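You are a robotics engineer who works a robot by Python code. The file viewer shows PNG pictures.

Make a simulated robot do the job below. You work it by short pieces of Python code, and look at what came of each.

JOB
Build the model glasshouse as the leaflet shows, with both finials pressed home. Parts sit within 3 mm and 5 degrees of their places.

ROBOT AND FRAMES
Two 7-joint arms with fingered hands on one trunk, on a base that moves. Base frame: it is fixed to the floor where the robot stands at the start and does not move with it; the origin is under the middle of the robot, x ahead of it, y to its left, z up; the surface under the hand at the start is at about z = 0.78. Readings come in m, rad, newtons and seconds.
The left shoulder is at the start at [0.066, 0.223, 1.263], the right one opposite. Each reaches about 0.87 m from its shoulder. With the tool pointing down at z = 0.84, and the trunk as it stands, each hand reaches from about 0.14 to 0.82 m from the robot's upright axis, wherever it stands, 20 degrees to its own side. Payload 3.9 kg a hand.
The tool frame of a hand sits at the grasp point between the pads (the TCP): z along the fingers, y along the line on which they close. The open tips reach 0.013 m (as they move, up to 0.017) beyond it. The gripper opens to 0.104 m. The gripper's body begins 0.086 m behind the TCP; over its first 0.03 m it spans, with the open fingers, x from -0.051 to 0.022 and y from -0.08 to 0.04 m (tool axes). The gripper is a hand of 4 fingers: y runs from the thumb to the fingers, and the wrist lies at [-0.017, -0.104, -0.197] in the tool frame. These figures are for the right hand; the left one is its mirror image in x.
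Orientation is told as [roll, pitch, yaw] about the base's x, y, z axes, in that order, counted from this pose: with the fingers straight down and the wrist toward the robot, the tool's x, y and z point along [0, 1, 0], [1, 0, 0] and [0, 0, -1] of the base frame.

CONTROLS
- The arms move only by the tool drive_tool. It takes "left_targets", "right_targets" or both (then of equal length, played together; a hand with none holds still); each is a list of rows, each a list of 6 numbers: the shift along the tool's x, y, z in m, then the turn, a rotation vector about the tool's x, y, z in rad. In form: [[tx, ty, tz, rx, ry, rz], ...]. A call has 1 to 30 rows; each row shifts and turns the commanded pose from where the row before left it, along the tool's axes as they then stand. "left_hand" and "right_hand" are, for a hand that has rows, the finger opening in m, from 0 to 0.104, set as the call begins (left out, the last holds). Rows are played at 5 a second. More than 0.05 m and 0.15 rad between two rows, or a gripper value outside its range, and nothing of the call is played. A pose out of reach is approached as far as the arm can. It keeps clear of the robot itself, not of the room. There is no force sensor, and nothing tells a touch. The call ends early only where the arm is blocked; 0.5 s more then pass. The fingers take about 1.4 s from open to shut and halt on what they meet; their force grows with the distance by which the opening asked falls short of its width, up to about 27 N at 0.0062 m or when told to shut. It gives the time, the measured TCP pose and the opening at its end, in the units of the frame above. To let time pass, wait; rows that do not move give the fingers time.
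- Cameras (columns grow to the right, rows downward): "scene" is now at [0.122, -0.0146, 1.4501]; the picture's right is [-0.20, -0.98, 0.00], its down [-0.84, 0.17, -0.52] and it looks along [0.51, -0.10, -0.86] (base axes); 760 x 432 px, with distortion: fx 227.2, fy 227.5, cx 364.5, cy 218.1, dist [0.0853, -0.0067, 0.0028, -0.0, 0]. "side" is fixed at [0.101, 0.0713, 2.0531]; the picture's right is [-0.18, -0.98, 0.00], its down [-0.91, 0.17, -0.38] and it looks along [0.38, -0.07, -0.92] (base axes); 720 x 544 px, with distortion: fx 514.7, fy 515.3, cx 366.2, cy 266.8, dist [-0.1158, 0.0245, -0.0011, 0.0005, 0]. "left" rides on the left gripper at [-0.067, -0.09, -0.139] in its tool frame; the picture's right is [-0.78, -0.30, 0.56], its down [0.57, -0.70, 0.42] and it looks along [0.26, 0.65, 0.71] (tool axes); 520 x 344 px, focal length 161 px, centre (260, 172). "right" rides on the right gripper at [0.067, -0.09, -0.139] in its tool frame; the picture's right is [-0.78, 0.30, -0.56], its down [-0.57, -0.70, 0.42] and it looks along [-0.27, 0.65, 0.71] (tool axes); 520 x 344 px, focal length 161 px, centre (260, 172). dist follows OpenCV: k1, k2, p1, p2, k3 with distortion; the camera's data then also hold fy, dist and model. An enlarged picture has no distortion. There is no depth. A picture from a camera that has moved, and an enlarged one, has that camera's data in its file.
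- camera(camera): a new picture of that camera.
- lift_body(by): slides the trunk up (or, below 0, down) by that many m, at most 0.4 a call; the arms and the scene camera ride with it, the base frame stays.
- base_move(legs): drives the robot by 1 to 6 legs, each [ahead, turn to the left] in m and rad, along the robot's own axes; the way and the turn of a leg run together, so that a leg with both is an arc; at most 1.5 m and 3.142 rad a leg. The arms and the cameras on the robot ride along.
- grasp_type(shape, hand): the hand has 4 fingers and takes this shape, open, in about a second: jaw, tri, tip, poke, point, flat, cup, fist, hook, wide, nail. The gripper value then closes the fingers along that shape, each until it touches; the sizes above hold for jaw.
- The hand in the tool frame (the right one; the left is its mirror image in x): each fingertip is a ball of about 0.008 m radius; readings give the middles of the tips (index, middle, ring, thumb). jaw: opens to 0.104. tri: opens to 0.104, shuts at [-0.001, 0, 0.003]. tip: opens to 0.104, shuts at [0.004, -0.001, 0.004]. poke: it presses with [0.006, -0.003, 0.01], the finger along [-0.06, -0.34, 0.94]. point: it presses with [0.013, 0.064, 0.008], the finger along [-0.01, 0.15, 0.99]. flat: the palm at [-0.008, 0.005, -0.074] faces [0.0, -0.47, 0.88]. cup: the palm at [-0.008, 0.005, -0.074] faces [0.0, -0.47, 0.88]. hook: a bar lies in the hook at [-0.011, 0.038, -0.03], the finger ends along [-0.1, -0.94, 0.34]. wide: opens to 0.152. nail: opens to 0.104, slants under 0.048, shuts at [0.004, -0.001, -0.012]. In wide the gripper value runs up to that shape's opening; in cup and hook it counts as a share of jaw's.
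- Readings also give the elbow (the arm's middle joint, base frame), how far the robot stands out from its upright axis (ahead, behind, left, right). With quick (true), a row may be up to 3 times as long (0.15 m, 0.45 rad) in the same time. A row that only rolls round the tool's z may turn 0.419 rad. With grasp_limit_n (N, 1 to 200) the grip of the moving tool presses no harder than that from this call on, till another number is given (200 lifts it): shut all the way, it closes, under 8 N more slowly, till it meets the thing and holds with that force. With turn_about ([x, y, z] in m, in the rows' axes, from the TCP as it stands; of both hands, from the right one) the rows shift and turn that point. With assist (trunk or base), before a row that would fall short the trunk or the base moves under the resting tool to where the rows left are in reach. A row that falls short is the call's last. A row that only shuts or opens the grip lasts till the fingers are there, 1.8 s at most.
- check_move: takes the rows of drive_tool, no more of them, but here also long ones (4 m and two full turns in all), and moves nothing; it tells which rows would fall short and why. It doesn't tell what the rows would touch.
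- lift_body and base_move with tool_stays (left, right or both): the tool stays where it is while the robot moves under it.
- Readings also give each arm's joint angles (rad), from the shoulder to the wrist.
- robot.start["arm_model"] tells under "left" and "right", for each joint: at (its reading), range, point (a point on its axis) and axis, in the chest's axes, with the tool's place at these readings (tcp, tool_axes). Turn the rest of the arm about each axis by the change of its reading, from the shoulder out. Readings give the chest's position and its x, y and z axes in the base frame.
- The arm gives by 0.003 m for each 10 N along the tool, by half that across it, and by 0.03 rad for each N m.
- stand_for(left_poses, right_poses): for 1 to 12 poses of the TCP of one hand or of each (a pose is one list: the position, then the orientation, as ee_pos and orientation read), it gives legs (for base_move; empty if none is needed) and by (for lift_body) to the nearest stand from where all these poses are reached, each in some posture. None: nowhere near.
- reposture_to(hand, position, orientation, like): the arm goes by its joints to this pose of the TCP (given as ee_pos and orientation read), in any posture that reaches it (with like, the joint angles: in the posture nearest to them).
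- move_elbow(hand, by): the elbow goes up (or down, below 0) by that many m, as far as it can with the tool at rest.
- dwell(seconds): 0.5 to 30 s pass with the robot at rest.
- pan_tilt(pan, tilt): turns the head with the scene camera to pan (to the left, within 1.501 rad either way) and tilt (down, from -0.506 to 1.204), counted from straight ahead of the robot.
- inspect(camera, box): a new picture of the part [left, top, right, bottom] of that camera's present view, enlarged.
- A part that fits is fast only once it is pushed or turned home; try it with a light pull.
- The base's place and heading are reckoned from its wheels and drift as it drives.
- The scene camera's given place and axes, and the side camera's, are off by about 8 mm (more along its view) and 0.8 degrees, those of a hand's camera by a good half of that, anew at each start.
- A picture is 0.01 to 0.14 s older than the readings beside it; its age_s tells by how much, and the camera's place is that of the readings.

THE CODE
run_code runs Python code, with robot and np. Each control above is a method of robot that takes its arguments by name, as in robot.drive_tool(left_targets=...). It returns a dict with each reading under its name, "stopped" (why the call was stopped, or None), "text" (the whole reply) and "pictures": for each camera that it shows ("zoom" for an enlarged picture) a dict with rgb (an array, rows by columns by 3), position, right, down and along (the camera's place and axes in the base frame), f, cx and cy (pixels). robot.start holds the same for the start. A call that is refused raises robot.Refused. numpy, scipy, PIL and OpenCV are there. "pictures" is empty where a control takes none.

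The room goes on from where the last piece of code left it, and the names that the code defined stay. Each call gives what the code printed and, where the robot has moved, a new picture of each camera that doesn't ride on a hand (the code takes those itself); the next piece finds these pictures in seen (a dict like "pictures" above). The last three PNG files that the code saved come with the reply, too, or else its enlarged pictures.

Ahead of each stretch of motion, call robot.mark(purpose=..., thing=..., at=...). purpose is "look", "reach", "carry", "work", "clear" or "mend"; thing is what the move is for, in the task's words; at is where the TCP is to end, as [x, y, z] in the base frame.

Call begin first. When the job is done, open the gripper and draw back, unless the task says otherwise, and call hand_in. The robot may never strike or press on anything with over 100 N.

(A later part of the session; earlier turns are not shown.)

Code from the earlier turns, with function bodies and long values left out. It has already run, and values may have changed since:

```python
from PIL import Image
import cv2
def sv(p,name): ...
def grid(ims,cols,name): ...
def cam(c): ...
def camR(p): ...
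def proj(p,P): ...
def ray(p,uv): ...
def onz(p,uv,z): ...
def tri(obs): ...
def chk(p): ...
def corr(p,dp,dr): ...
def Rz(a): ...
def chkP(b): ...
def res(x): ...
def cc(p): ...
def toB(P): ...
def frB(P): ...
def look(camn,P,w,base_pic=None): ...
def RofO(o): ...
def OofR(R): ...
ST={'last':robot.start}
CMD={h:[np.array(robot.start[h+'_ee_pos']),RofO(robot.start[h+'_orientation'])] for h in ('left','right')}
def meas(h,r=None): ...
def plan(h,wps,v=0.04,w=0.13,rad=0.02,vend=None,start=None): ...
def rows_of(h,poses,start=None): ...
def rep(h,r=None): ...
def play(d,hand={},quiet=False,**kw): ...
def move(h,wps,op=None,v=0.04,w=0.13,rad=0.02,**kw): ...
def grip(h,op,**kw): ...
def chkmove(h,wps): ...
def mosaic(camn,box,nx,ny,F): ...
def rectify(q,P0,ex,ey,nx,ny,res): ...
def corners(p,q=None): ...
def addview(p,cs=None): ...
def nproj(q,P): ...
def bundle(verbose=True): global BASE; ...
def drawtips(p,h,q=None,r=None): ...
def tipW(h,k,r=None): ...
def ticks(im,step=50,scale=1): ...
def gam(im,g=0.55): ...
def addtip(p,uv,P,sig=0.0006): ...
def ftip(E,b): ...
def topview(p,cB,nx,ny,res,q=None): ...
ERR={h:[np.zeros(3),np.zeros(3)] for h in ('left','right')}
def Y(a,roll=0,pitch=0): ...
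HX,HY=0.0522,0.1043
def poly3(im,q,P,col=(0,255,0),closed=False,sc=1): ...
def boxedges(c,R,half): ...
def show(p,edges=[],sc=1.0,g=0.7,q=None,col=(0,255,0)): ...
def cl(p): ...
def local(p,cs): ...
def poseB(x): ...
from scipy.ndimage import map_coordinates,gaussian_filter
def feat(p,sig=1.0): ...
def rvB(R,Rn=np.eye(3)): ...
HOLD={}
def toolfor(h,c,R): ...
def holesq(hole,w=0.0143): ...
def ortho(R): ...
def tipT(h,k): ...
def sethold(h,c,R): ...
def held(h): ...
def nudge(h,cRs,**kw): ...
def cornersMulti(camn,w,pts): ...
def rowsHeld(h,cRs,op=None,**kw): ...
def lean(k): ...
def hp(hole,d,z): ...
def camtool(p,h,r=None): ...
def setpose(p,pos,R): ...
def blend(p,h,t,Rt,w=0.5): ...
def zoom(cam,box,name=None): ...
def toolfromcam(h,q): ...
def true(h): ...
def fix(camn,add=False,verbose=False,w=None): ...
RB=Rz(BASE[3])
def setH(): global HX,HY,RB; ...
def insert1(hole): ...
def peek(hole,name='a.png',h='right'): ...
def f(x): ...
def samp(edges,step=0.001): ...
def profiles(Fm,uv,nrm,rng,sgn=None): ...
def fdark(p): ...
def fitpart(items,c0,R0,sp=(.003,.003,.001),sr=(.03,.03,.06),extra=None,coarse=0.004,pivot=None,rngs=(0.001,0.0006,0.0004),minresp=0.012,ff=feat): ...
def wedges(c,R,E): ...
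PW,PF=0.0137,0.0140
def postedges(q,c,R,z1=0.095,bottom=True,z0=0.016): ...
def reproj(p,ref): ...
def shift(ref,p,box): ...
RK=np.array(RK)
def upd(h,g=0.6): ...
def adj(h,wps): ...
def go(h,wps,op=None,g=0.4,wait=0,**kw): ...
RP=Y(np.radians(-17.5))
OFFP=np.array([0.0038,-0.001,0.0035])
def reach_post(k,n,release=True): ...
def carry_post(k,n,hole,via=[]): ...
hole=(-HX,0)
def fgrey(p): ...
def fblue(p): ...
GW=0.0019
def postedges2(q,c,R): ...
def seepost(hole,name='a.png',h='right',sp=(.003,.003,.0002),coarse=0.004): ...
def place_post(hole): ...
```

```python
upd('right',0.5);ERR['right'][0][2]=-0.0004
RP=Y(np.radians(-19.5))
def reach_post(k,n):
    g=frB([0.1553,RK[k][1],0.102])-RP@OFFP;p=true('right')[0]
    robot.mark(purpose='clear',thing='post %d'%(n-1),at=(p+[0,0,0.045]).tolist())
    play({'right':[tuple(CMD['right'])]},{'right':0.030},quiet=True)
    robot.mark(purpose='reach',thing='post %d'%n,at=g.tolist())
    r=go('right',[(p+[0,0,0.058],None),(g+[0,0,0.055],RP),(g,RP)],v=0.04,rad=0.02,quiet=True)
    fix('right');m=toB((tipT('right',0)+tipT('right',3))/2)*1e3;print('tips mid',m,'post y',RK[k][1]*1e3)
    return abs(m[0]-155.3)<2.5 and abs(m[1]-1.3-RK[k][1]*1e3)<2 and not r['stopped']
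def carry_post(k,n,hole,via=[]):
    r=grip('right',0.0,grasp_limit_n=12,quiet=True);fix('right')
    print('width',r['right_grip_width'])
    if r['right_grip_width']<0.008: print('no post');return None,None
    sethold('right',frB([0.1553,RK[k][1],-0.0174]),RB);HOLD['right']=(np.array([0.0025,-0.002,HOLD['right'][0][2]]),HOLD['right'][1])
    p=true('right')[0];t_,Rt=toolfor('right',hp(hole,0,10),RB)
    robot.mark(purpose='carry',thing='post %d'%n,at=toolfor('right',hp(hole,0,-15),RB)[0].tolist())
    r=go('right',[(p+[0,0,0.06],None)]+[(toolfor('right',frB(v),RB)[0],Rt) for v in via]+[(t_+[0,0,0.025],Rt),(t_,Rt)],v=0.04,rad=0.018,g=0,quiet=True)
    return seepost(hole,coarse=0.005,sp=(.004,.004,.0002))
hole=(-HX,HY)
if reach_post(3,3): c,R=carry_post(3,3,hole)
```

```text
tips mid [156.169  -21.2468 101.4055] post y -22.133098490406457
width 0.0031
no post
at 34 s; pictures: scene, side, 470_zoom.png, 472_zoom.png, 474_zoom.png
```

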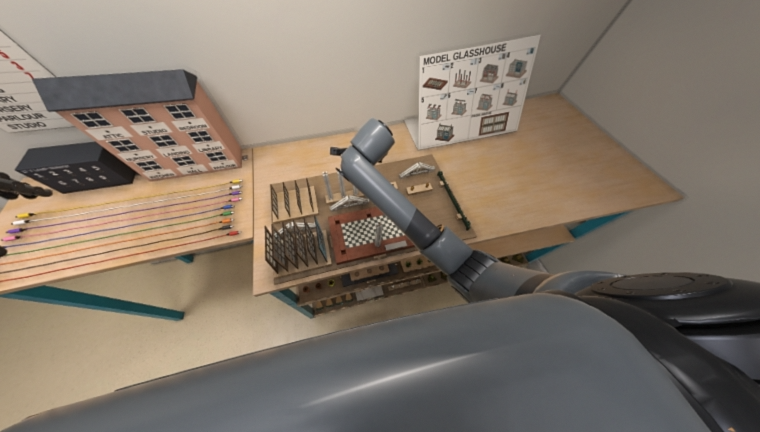

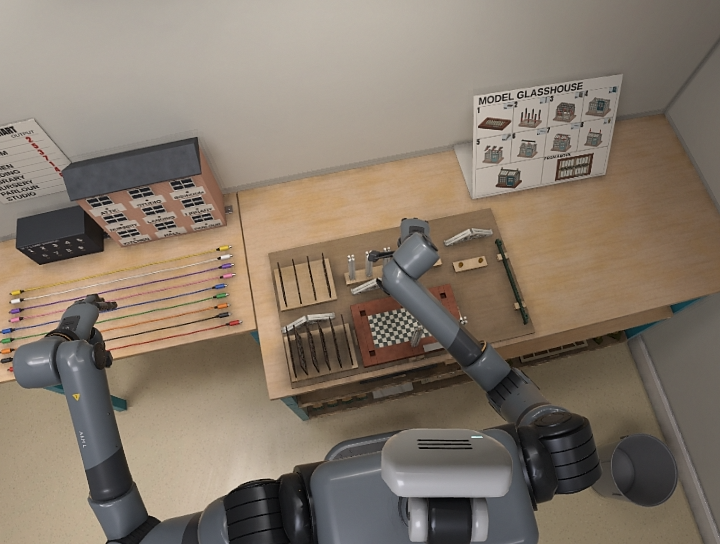

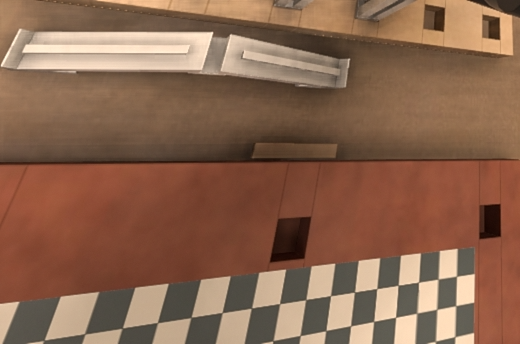

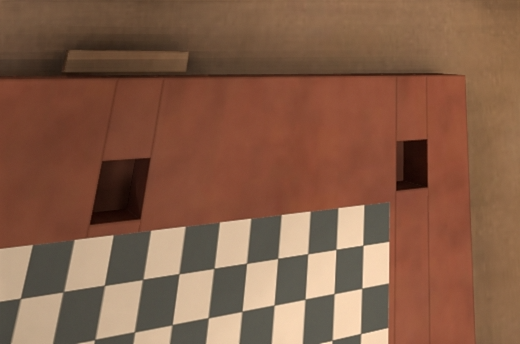

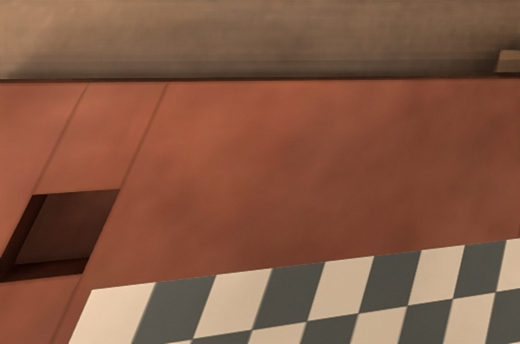

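```python
print(ST['last']['right_fingertips'],[np.round(toB(tipT('right',j))*1e3,1) for j in (0,3)])
a=look('right',frB([0.155,RK[3][1],0.07]),120);b=look('right',frB([0.155,RK[3][1],0.105]),55)
c0=frB([0.155,RK[3][1],-0.0174]);E=postedges(cl(a),c0,RB,bottom=False,z0=0.02,z1=0.13)
grid([show(a,wedges(c0,RB,E),1.3,q=cl(a)),cv2.resize(gam(drawtips(b,'right')),None,fx=1.3,fy=1.3)],2,'a.png')
```

```text
[[0.0065, 0.0074, 0.0039], [-0.0115, -0.0023, -0.0506], [-0.0303, -0.0075, -0.0587], [-0.0008, -0.0121, 0.0037]] [array([164.6, -22.4, 102.2]), array([143.8, -22.6, 102.5])]
at 34 s; pictures: a.png
```

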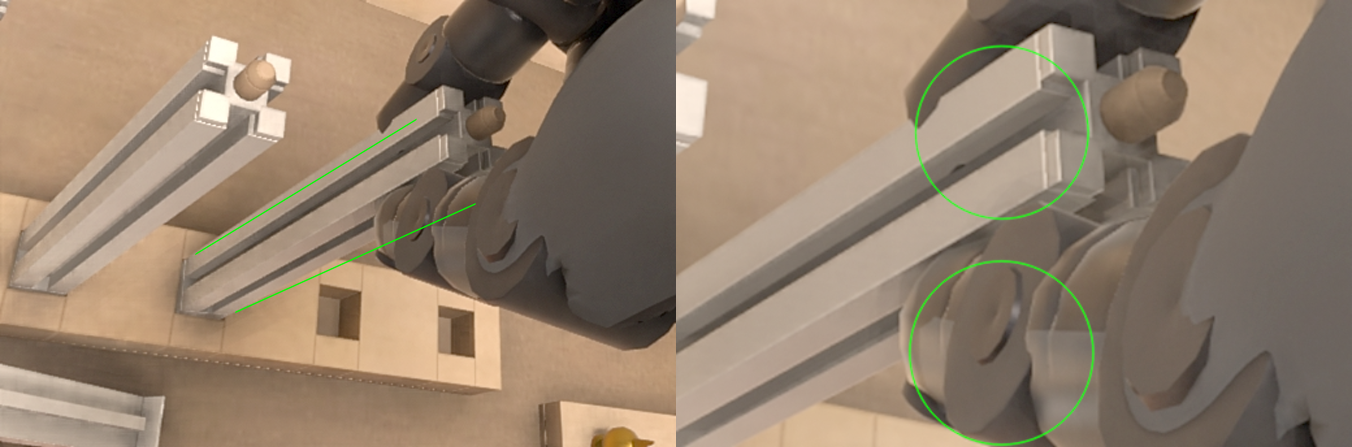

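```python
r=grip('right',0.0,grasp_limit_n=7);fix('right')
print(r['right_fingertips'],[np.round(toB(tipT('right',j))*1e3,1) for j in (0,3)])
a=look('right',frB([0.155,RK[3][1],0.07]),120);b=look('right',frB([0.155,RK[3][1],0.105]),55)
grid([show(a,wedges(c0,RB,E),1.3,q=cl(a)),cv2.resize(gam(drawtips(b,'right')),None,fx=1.3,fy=1.3)],2,'a.png')
```

```text
right t 34.3 pos [ 0.5938 -0.1252  0.918 ] ori [ 0.004  0.002 -0.305] err mm [1.2 0.6 1.1] w 0.0028 stop None
[[0.0068, 0.0076, 0.0051], [-0.0111, -0.0025, -0.0544], [-0.03, -0.0058, -0.0623], [-0.001, -0.0135, 0.003]] [array([165.1, -22.1, 101.1]), array([142.6, -22.2, 103.2])]
at 34 s; pictures: scene, side, a.png
```

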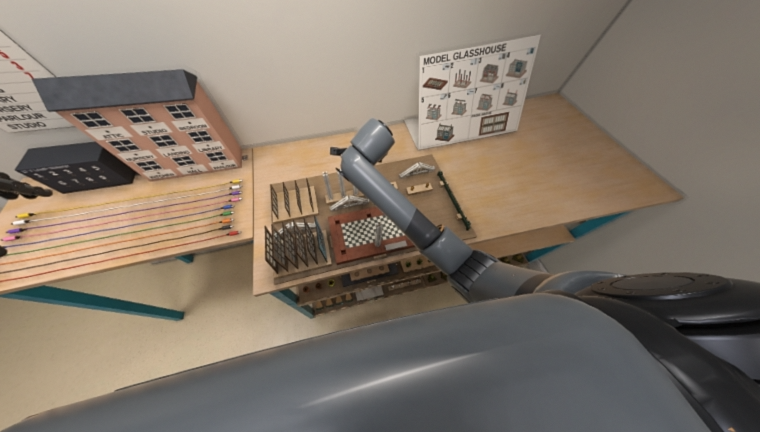

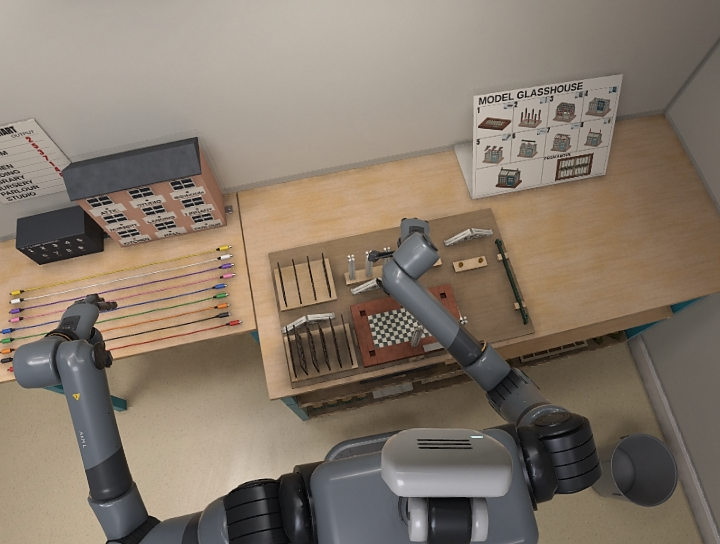

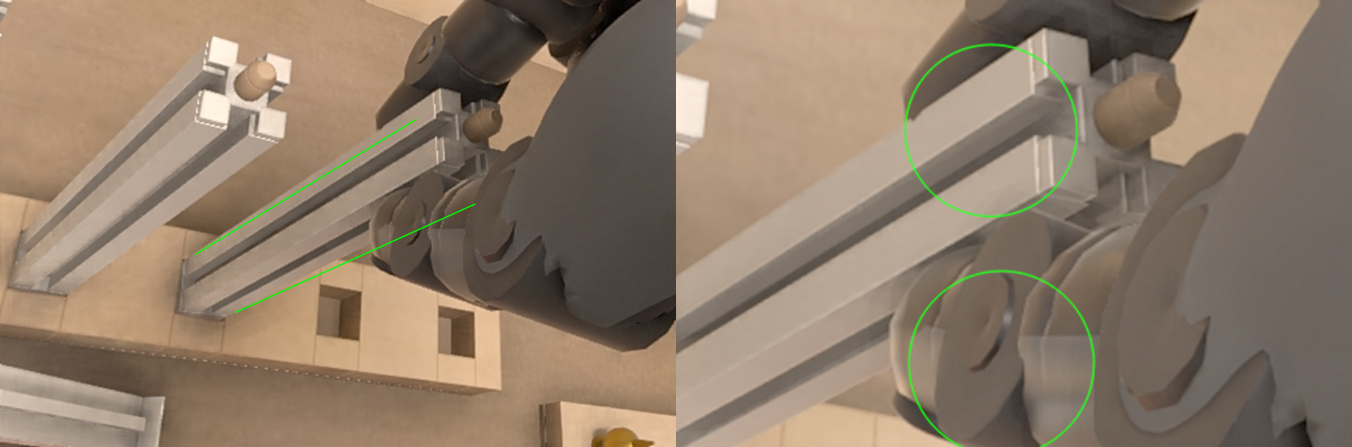

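```python
def carry2(k,n,hole,via=[]):
    sethold('right',frB([0.1553,RK[k][1],-0.0174]),RB);HOLD['right']=(np.array([0.0025,-0.002,HOLD['right'][0][2]]),HOLD['right'][1])
    p=true('right')[0];t_,Rt=toolfor('right',hp(hole,0,10),RB)
    robot.mark(purpose='carry',thing='post %d'%n,at=toolfor('right',hp(hole,0,-15),RB)[0].tolist())
    r=go('right',[(p+[0,0,0.06],None)]+[(toolfor('right',frB(v),RB)[0],Rt) for v in via]+[(t_+[0,0,0.025],Rt),(t_,Rt)],v=0.04,rad=0.018,g=0,quiet=True)
    print(r['right_grip_width'],r['right_fingertips'][0],r['right_fingertips'][3])
    return seepost(hole,coarse=0.006,sp=(.005,.005,.0002))
c,R=carry2(3,3,hole)
```

```text
0.0029 [0.0072, 0.0084, 0.0038] [0.0004, -0.0127, 0.0032]
foot-hole mm [-0.66  0.67 10.08] rot deg [-0.72  0.78  2.3 ] [(124, 124), (226, 368), (363, 368)] tips off [ -1.6  -1.4 120.1] hold [  3.4  -2.1 123.6] true-cmd [0.4 0.3 0.1]
at 37 s; pictures: scene, side, a.png
```

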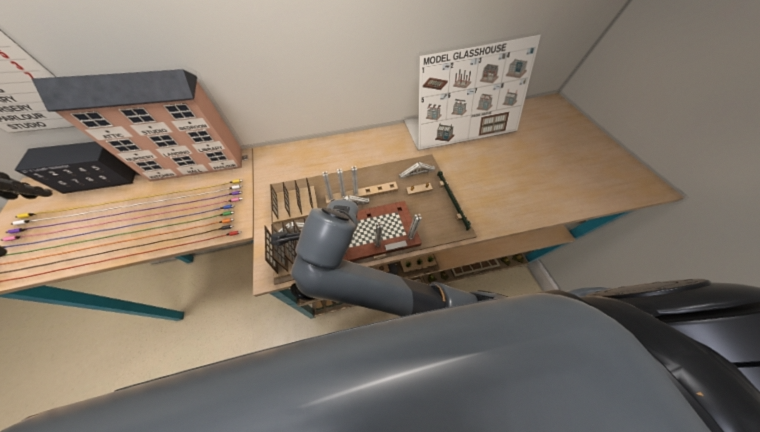

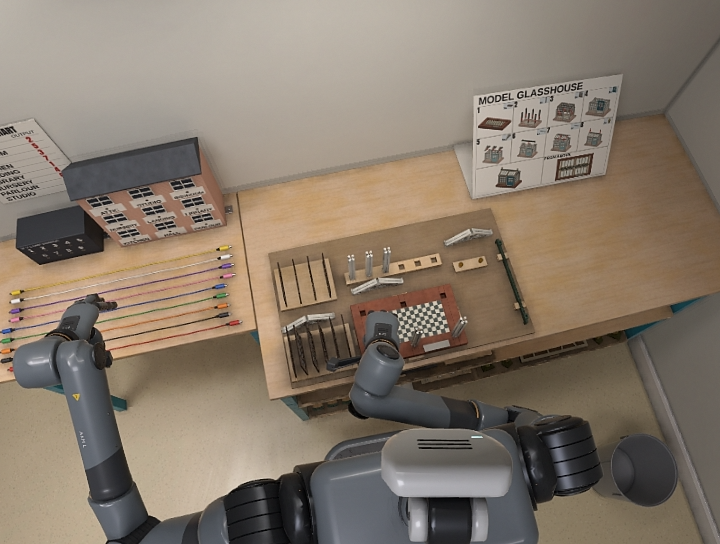

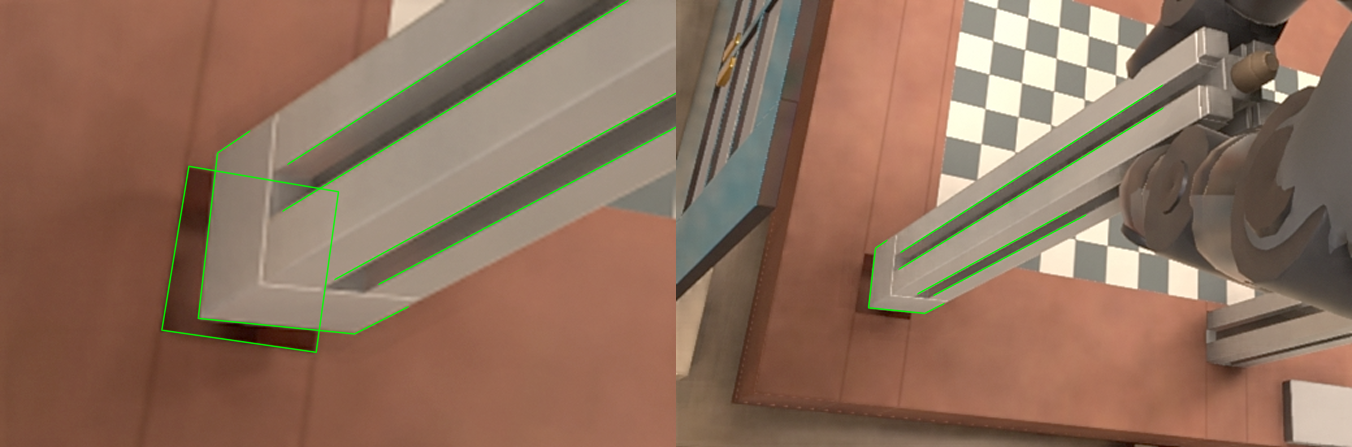

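```python
print(ST['last']['right_elbow'])
place_post(hole)
```

```text
[0.1255, -0.2528, 0.9769]
foot-hole mm [ 1.06 -0.34  3.43] rot deg [-0.11  0.12  0.21] [(124, 124), (219, 368), (362, 368)] tips off [ -1.6  -1.4 120. ] hold [  3.3  -2.1 123.5] true-cmd [1.5 0.5 0.2]
lag 0.2
foot-hole by the hand [  0.78   0.82 -15.54] rot [-0.02  0.05 -0.04] true-cmd [1.9 1.3 1. ]
at 40 s; pictures: scene, side, a.png
```

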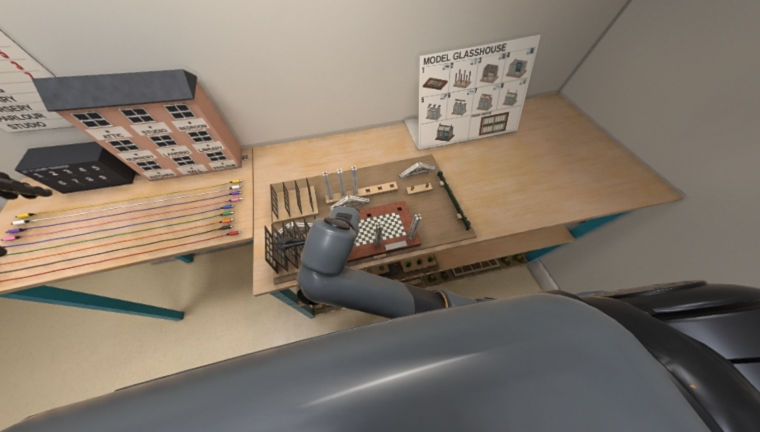

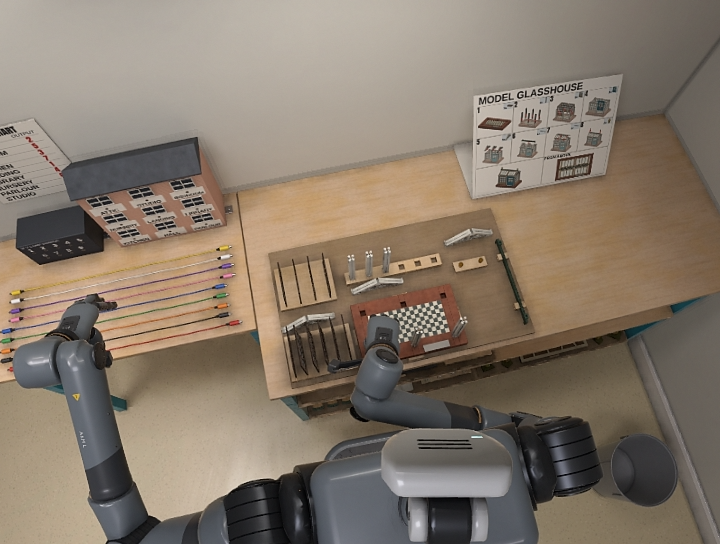

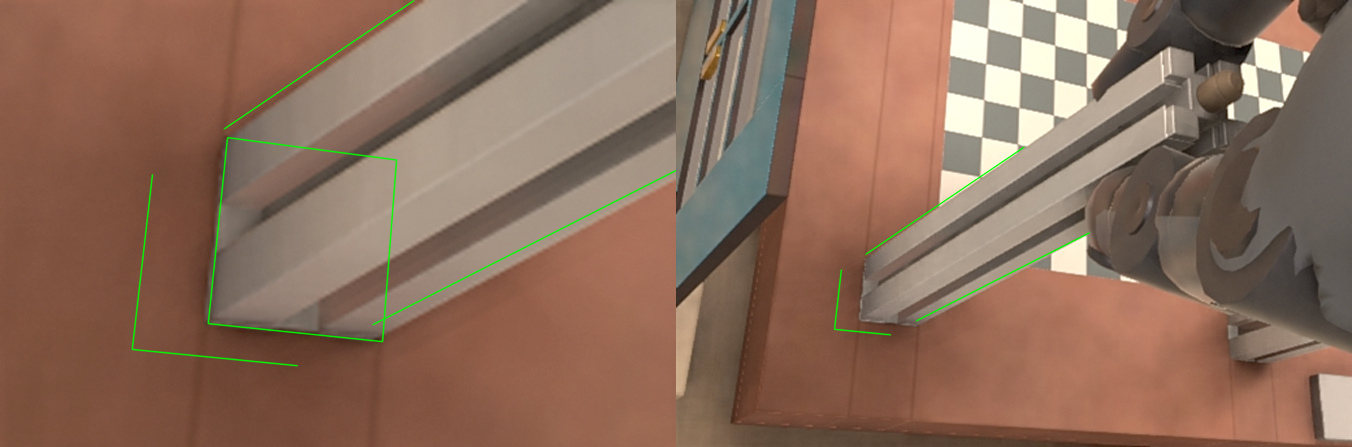

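```python
def carry_post(k,n,hole,via=[]):
    r=grip('right',0.0,grasp_limit_n=9,quiet=True);fix('right')
    d=np.linalg.norm(tipT('right',0)-tipT('right',3));print('tips apart',d)
    if d<0.0195: print('no post?');return None,None
    return carry2(k,n,hole,via)
hole=(HX,-HY)
if reach_post(2,4): c,R=carry_post(2,4,hole)
```

```text
tips mid [154.6474  22.012  101.4983] post y 21.840699402797
tips apart 0.0212155603272692
0.0023 [0.0069, 0.0082, 0.0038] [-0.0015, -0.0111, 0.0038]
foot-hole mm [-0.65 -0.15  8.88] rot deg [-0.62  1.67  5.54] [(124, 124), (220, 368), (368, 368)] tips off [ -2.2  -1.7 119. ] hold [  2.8  -2.6 122.9] true-cmd [ 0.8  0.3 -1.2]
at 48 s; pictures: scene, side, a.png
```

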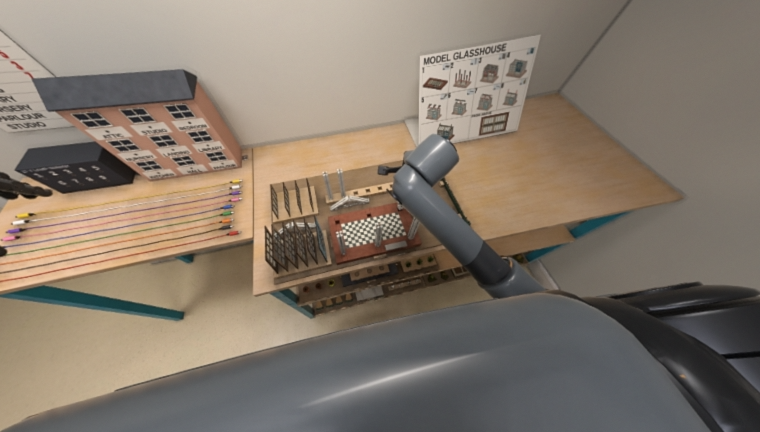

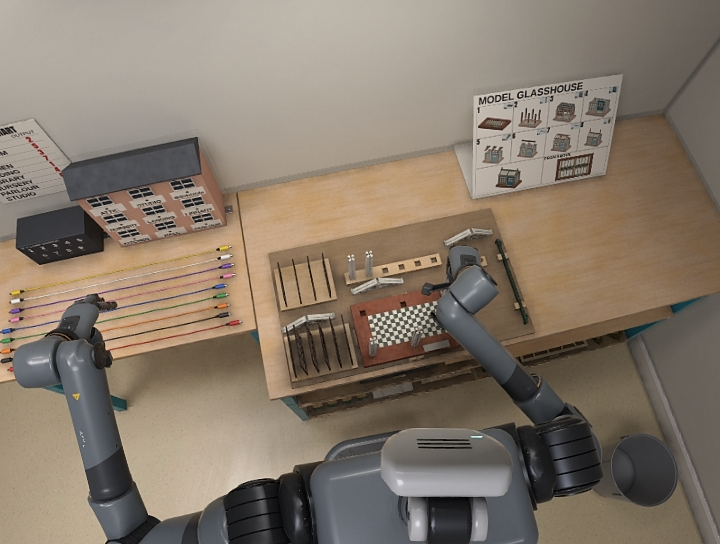

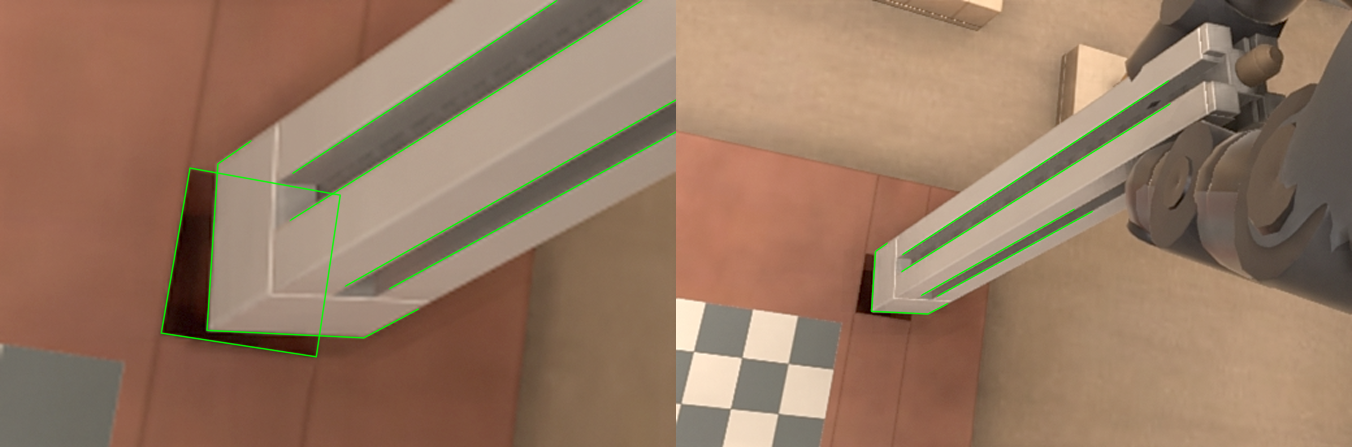

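```python
def seepost(hole,name='a.png',h='right',sp=(.003,.003,.0002),coarse=0.004):
    fix(h);c,R=held(h)
    a=look(h,c+[0,0,0.010],36);b=look(h,c+[0,0,0.06],100)
    E,G=postedges2(cl(a),c,R);mid=(tipT(h,0)+tipT(h,3))/2
    ex=lambda c,R:((R.T@(mid-c))[:2]+0.001)/0.0012
    c,R,sd,inl=fitpart([(a,E,fgrey),(a,G,fblue),(b,G,fblue)],c,R,sp=sp,sr=(.02,.02,.05),coarse=coarse,extra=ex)
    sethold(h,c,R)
    print('foot-hole mm',np.round((toB(c)-[hole[0],hole[1],0])*1e3,2),'rot deg',np.round(np.degrees(rvB(R)),2),inl,'tips off',np.round(R.T@(mid-c)*1e3,1),'hold',np.round(HOLD[h][0]*1e3,1),'true-cmd',np.round((true(h)[0]-CMD[h][0])*1e3,1))
    W=wedges(c,R,E[:2]+E[-2:]+G);grid([show(a,W+holesq(hole),1.3,q=cl(a)),show(b,W,1.3,q=cl(b))],2,name)
    return c,R
c,R=seepost(hole,coarse=0.001)
place_post(hole)
```

```text
foot-hole mm [-0.65 -0.13  8.91] rot deg [-0.8   1.58  5.84] [(124, 124), (219, 368), (368, 368)] tips off [ -2.   -2.1 119. ] hold [  2.8  -2.6 122.8] true-cmd [ 0.8  0.3 -1.2]
foot-hole mm [ 0.6  -0.67  3.9 ] rot deg [-0.23 -0.06 -0.35] [(124, 124), (230, 368), (368, 368)] tips off [ -1.9  -2.3 119. ] hold [  2.8  -2.7 122.8] true-cmd [ 1.   0.3 -0.6]
lag 0.6
foot-hole by the hand [  0.6    0.63 -15.67] rot [-0.28 -0.15 -0.3 ] true-cmd [1.2 1.4 0.5]
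at 51 s; pictures: scene, side, a.png
```

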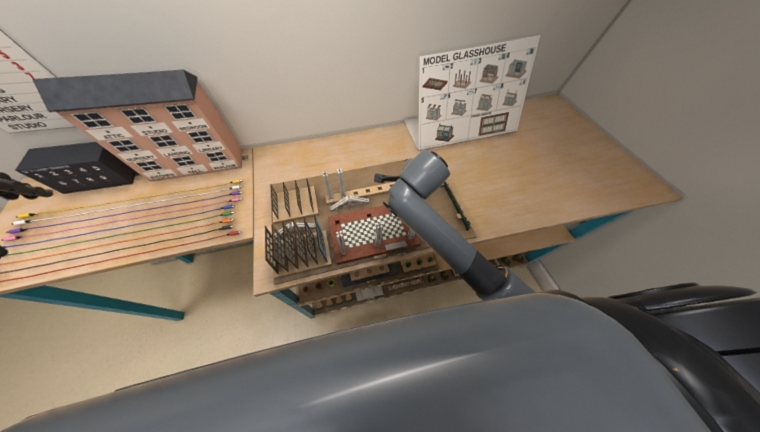

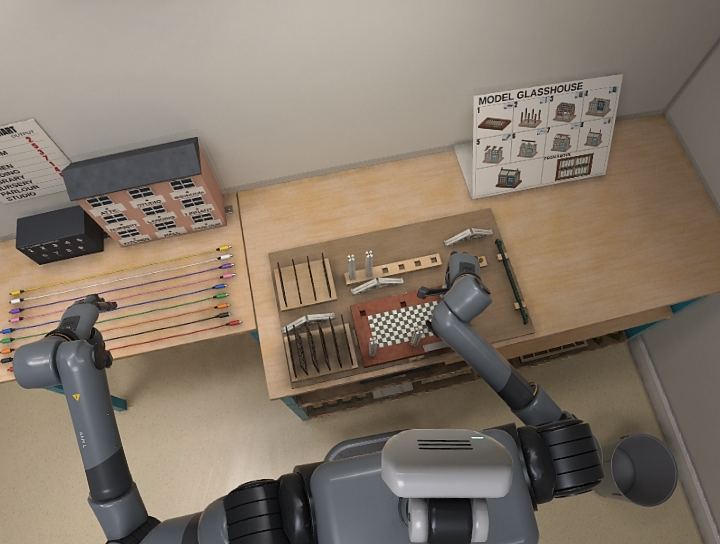

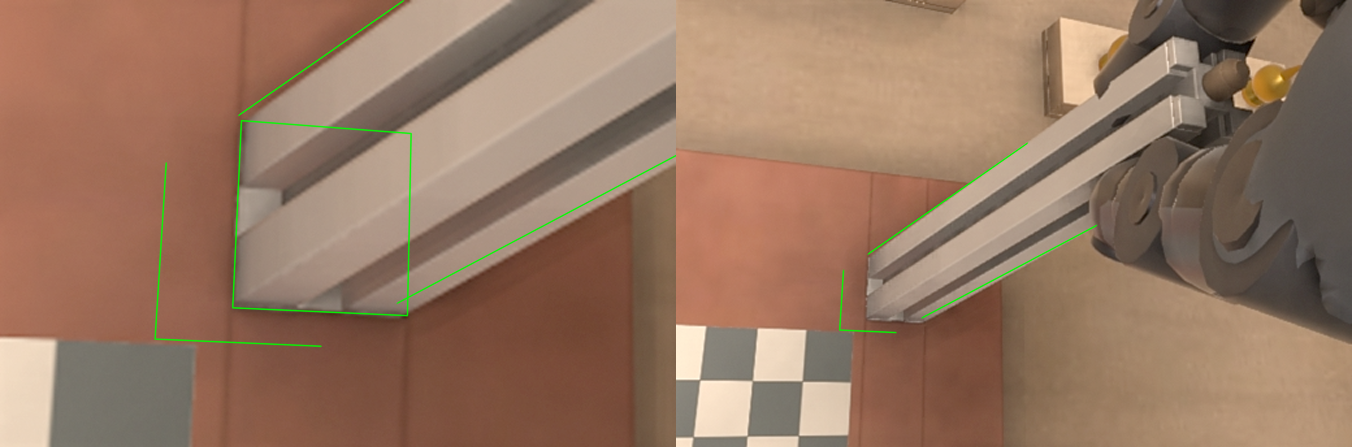

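```python
hole=(HX,0)
if reach_post(1,5):
    c,R=carry_post(1,5,hole)
    import shutil;shutil.copy('a.png','b.png')
    if c is not None and np.abs(toB(c)[:2]-hole).max()<0.004: place_post(hole)
```

```text
tips mid [155.6648  66.1079 102.013 ] post y 65.96185437581377
tips apart 0.020873667622150156
0.0042 [0.007, 0.006, 0.0035] [-0.0011, -0.0107, 0.0019]
foot-hole mm [-9.56  6.1   9.07] rot deg [0.08 4.6  2.33] [(6, 124), (167, 368), (270, 368)] tips off [ -0.   -5.5 120.6] hold [  5.  -13.5 122.9] true-cmd [ 1.4  0.6 -0.8]
at 59 s; pictures: scene, side, a.png, b.png
```

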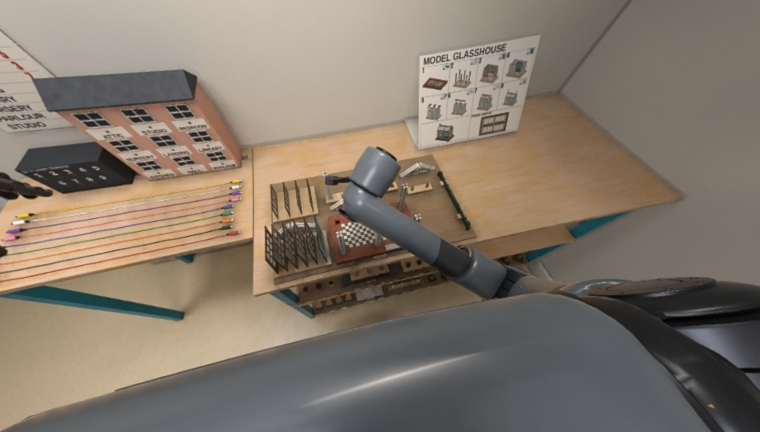

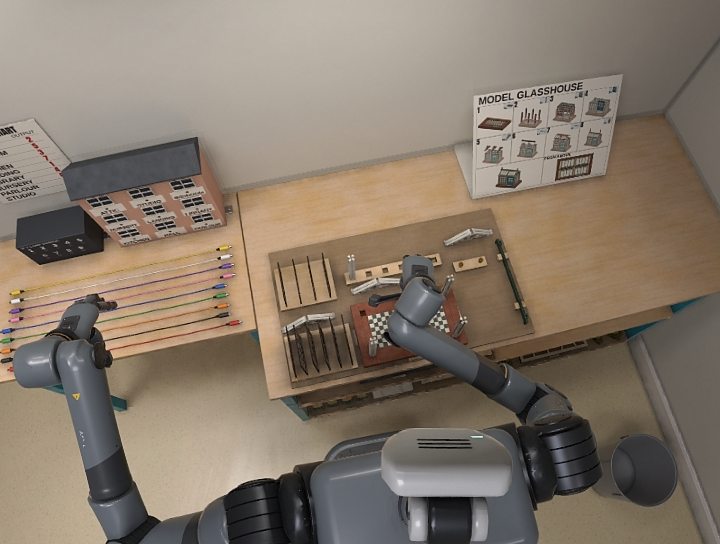

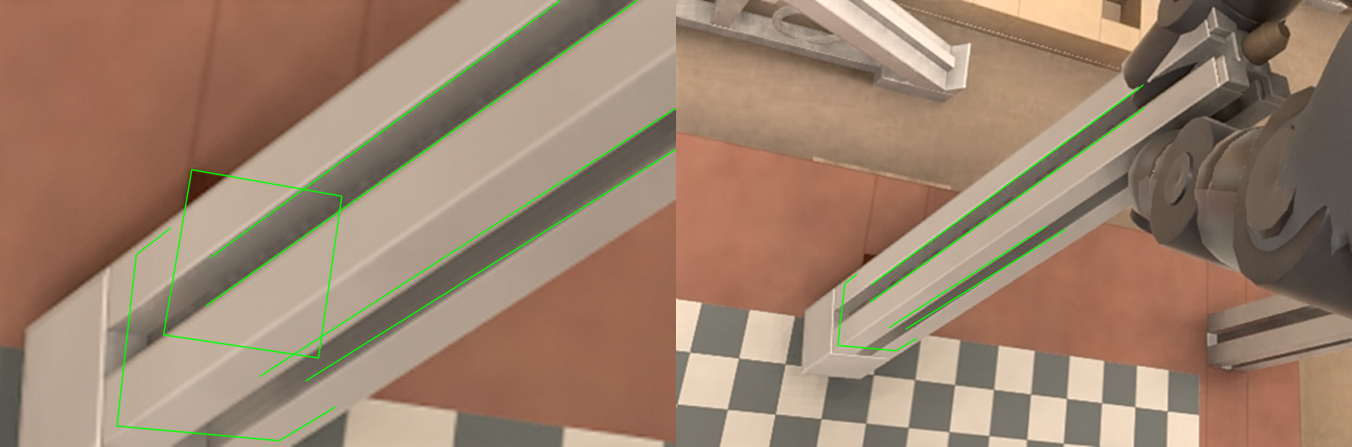

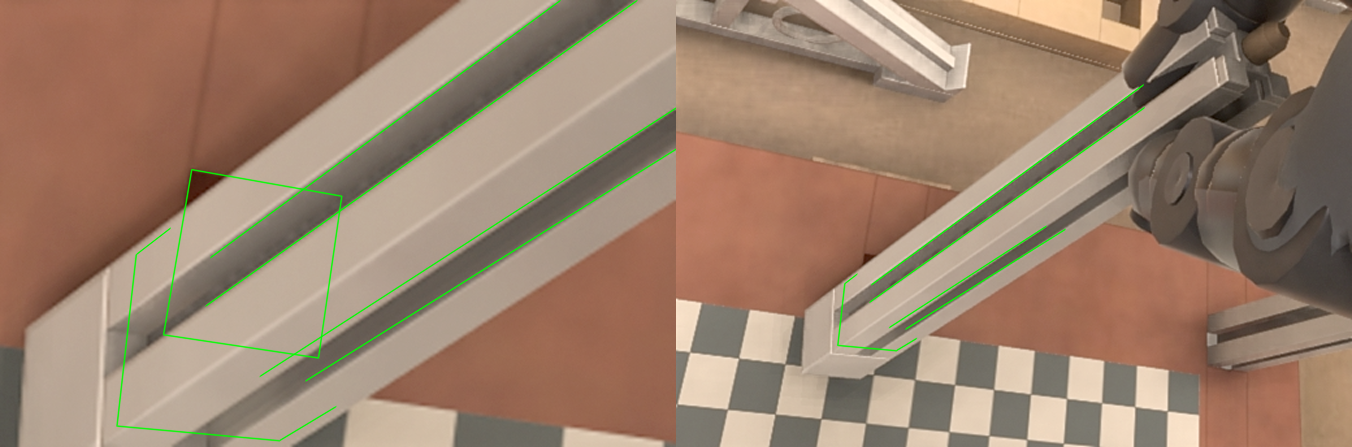

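```python
h='right';fix(h);mid=(tipT(h,0)+tipT(h,3))/2
print(ST['last']['right_fingertips'])
c0=frB([HX-0.017,0.014,0.011]);zax=(mid-c0)/np.linalg.norm(mid-c0);xax=RB@np.array([1,0.05,0]);xax-=zax*(xax@zax);xax/=np.linalg.norm(xax)
sethold(h,c0,np.c_[xax,np.cross(zax,xax),zax])
c,R=seepost(hole,coarse=0.006,sp=(.005,.005,.0003))
t=look('right',c+R@[0,0,0.125],50);s_=look('scene',c+R@[0,0,0.03],40);s2=look('side',frB([0.11,0.08,0]),90)
grid([gam(drawtips(t,'right')),show(s_),show(s2)],2,'b.png')
```

```text
[[0.007, 0.006, 0.0035], [-0.0113, -0.0027, -0.057], [-0.0305, -0.0044, -0.0645], [-0.0011, -0.0107, 0.0019]]
foot-hole mm [-17.    14.42  11.08] rot deg [5.78 9.53 3.54] [(108, 124), (146, 368), (362, 368)] tips off [ -3.1  -2.2 120.2] hold [ 10.3 -23.3 120.9] true-cmd [ 1.4  0.6 -0.8]
at 59 s; pictures: a.png, b.png
```

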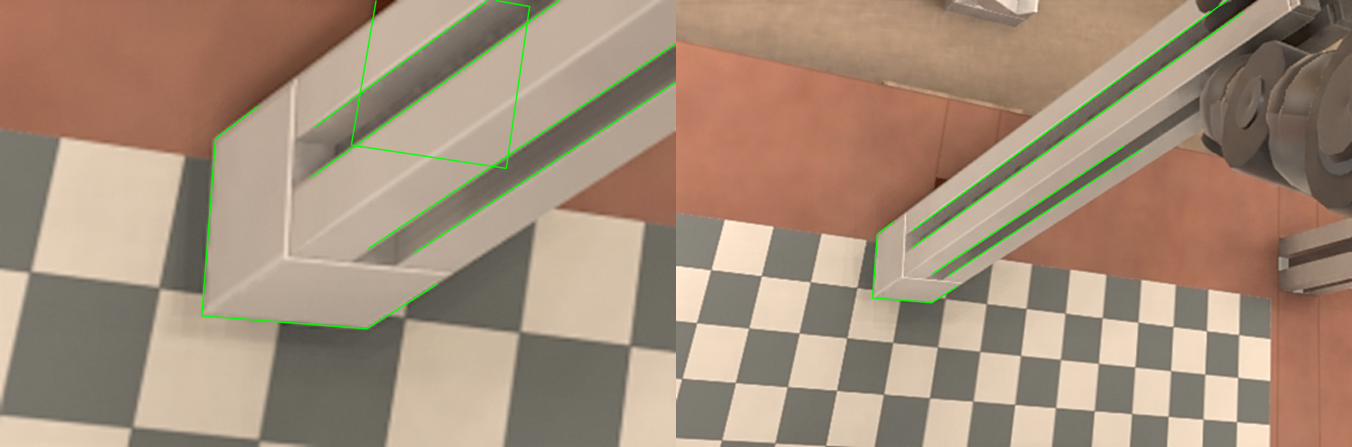

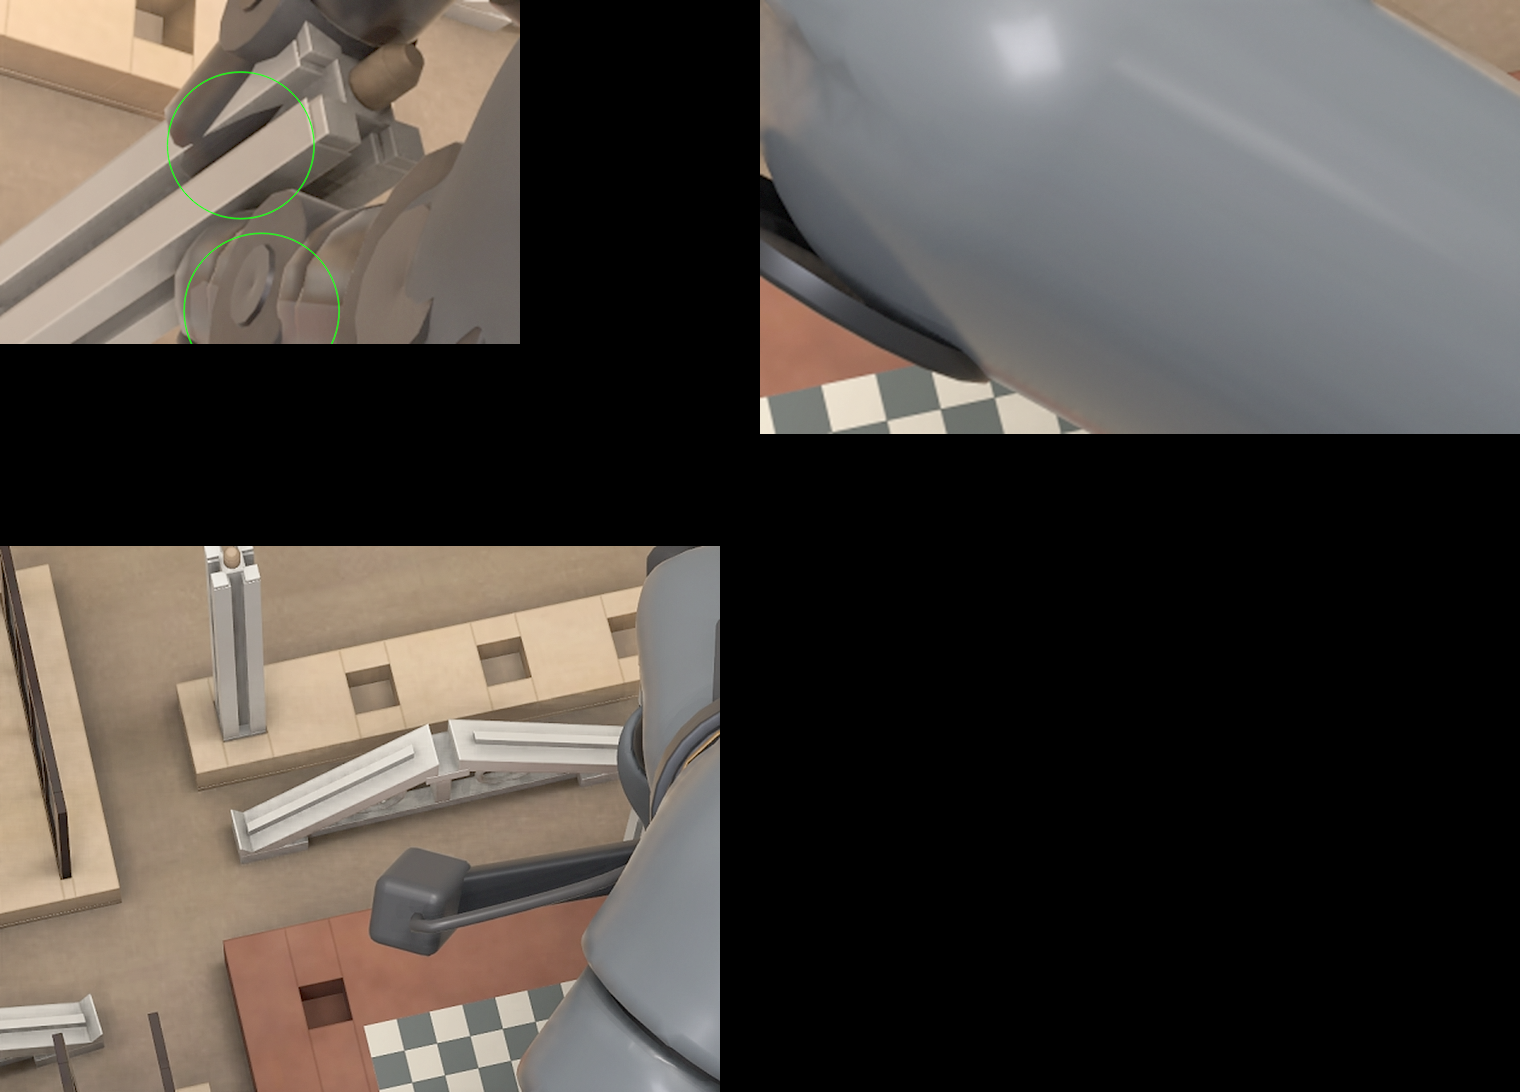

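```python
def capE(q,c,R,z=0.1385):
    v=R.T@(q['position']-c);sx,sy=np.sign(v[0]),np.sign(v[1]);h=PW/2
    return [[(-sx*h,sy*h,z),(-sx*GW,sy*h,z)],[(sx*GW,sy*h,z),(sx*h,sy*h,z)],[(sx*h,sy*h,z),(sx*h,sy*GW,z)],[(sx*h,sy*h,0.1),(sx*h,sy*h,z)],[(0,0,.1405),(0,0,.147)]]
t=look('right',c+R@[0,0,0.13],40)
Image.fromarray(show(t,wedges(c,R,capE(cl(t),c,R)),1.6,q=cl(t),g=.6)).save('a.png')
```

```text
at 59 s; pictures: a.png
```

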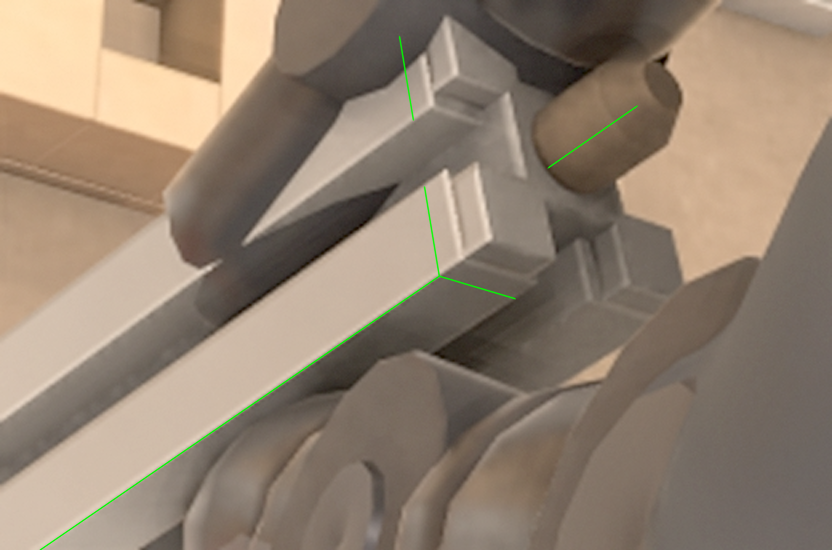

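```python
a=look(h,c+[0,0,0.010],36);b=look(h,c+[0,0,0.06],100);E,G=postedges2(cl(a),c,R);qt=cl(t)
pts=[((-PW/2,PW/2,.1385),(462,260)),((-GW,PW/2,.1385),(446,171)),((GW,PW/2,.1385),(432,107))]
ex=lambda c,R:np.concatenate([(proj(qt,c+R@np.array(P))[0]*1.6-uv)/3 for P,uv in pts])
c2,R2,sd,inl=fitpart([(a,E,fgrey),(a,G,fblue),(b,G,fblue)],c,R,sp=(.003,.003,.0015),sr=(.02,.02,.05),coarse=0,extra=ex)
print((toB(c2)-[*hole,0])*1e3,np.degrees(rvB(R2)),sd*1e3,inl,R2.T@(mid-c2)*1e3,ex(c2,R2))
sethold(h,c2,R2)
robot.mark(purpose='mend',thing='post 5',at=toolfor('right',hp(hole,0,9),RB)[0].tolist())
r=nudge('right',[(hp(hole,0,9),RB)],v=0.012,w=0.05)
c,R=seepost(hole,coarse=0.005,sp=(.004,.004,.0002))
```

```text
[-17.1452  14.6634  11.8926] [6.2378 9.9145 3.7169] [0.0991 0.1653 0.5774 2.2886 2.3459 6.7981] [(116, 124), (140, 368), (361, 368)] [ -3.6281  -1.5714 119.4473] [-0.2907  0.0998 -0.2603  0.1765  0.4645 -0.4855]
right t 60.3 pos [ 0.4859 -0.1094  0.9419] ori [-0.039 -0.203 -0.357] err mm [ 0.1 -0.4 -1.6] w 0.0042 stop None
foot-hole mm [ 0.91 -0.63  9.39] rot deg [-0.35 -0.63 -1.04] [(124, 124), (154, 368), (347, 368)] tips off [ -3.2  -2.3 119.4] hold [ 10.8 -23.  120.1] true-cmd [ 1.5  0.1 -0.5]
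at 60 s; pictures: scene, side, a.png
```

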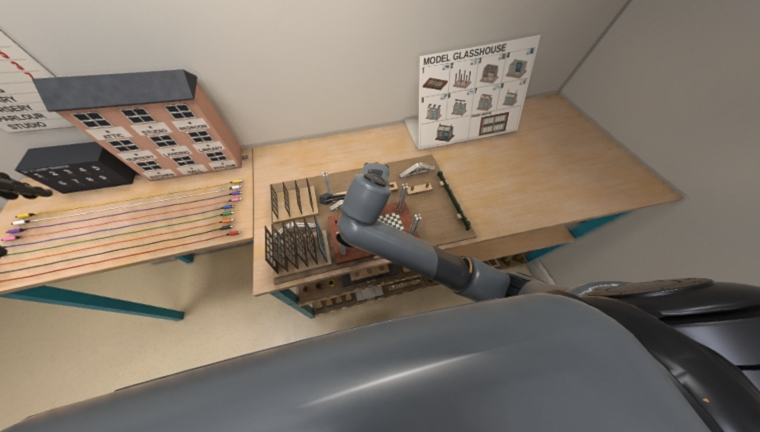

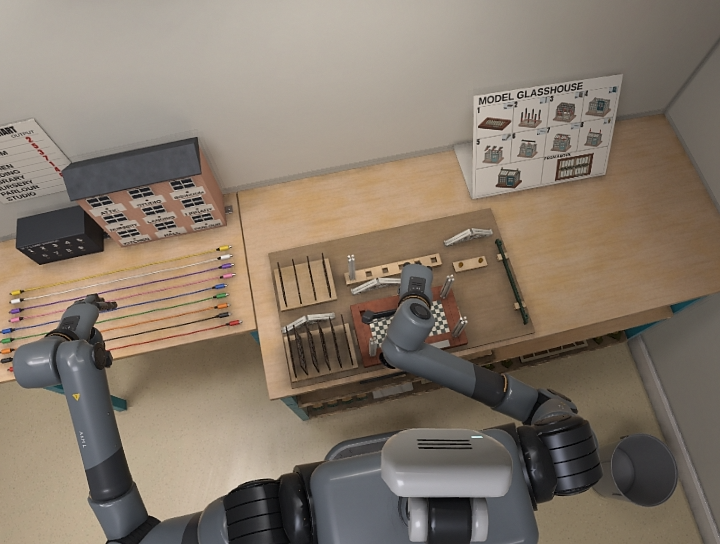

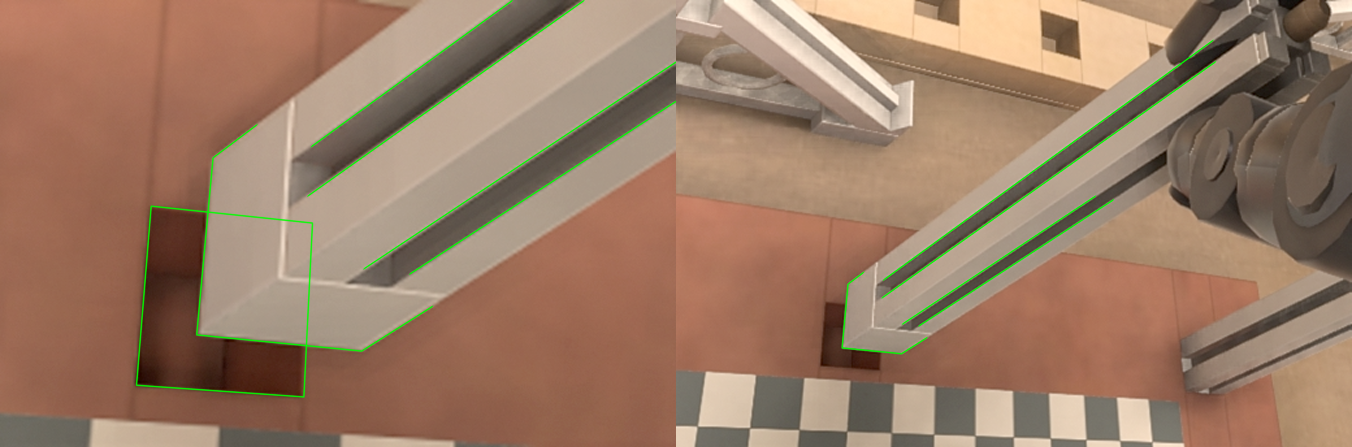

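```python
robot.mark(purpose='carry',thing='post 5',at=toolfor('right',hp(hole,0,-15),RB)[0].tolist())
def place_post(hole,d=0.25):
    r=nudge('right',[(hp(hole,d,3.3),RB)],v=0.004,quiet=True)
    c,R=seepost(hole,coarse=0.002)
    e=(toB(c)-[*hole,0])*1e3
    if np.abs(e[:2]-[d,-d]).max()>1.3 or e[2]<1.2 or abs(rvB(R)[2])>0.015: print('not lined up');return False
    z0=(true('right')[0]-CMD['right'][0])[2]
    r=rowsHeld('right',[(hp(hole,d,1.4),R),(hp(hole,d,0.0),R),(hp(hole,d,-1.8),R),(hp(hole,d,-4),R)],quiet=True)
    fix('right');lag=(true('right')[0]-CMD['right'][0])[2]-z0;print('lag',round(lag*1e3,1))
    if lag>0.0017: peek(hole);return False
    r=nudge('right',[(hp(hole,d/2,-16.2),None)],v=0.006,quiet=True)
    peek(hole);return True
place_post(hole,0.45)
```

```text
foot-hole mm [ 0.09 -1.16  3.68] rot deg [-0.25  0.12 -0.21] [(124, 124), (157, 368), (363, 368)] tips off [ -3.   -2.4 119.3] hold [ 10.8 -23.  120.1] true-cmd [ 1.5 -0.2 -0.1]
lag 0.1
foot-hole by the hand [  0.74  -0.05 -14.73] rot [-0.28 -0.08 -0.22] true-cmd [1.7 0.3 1.5]
at 63 s; pictures: scene, side, a.png
```

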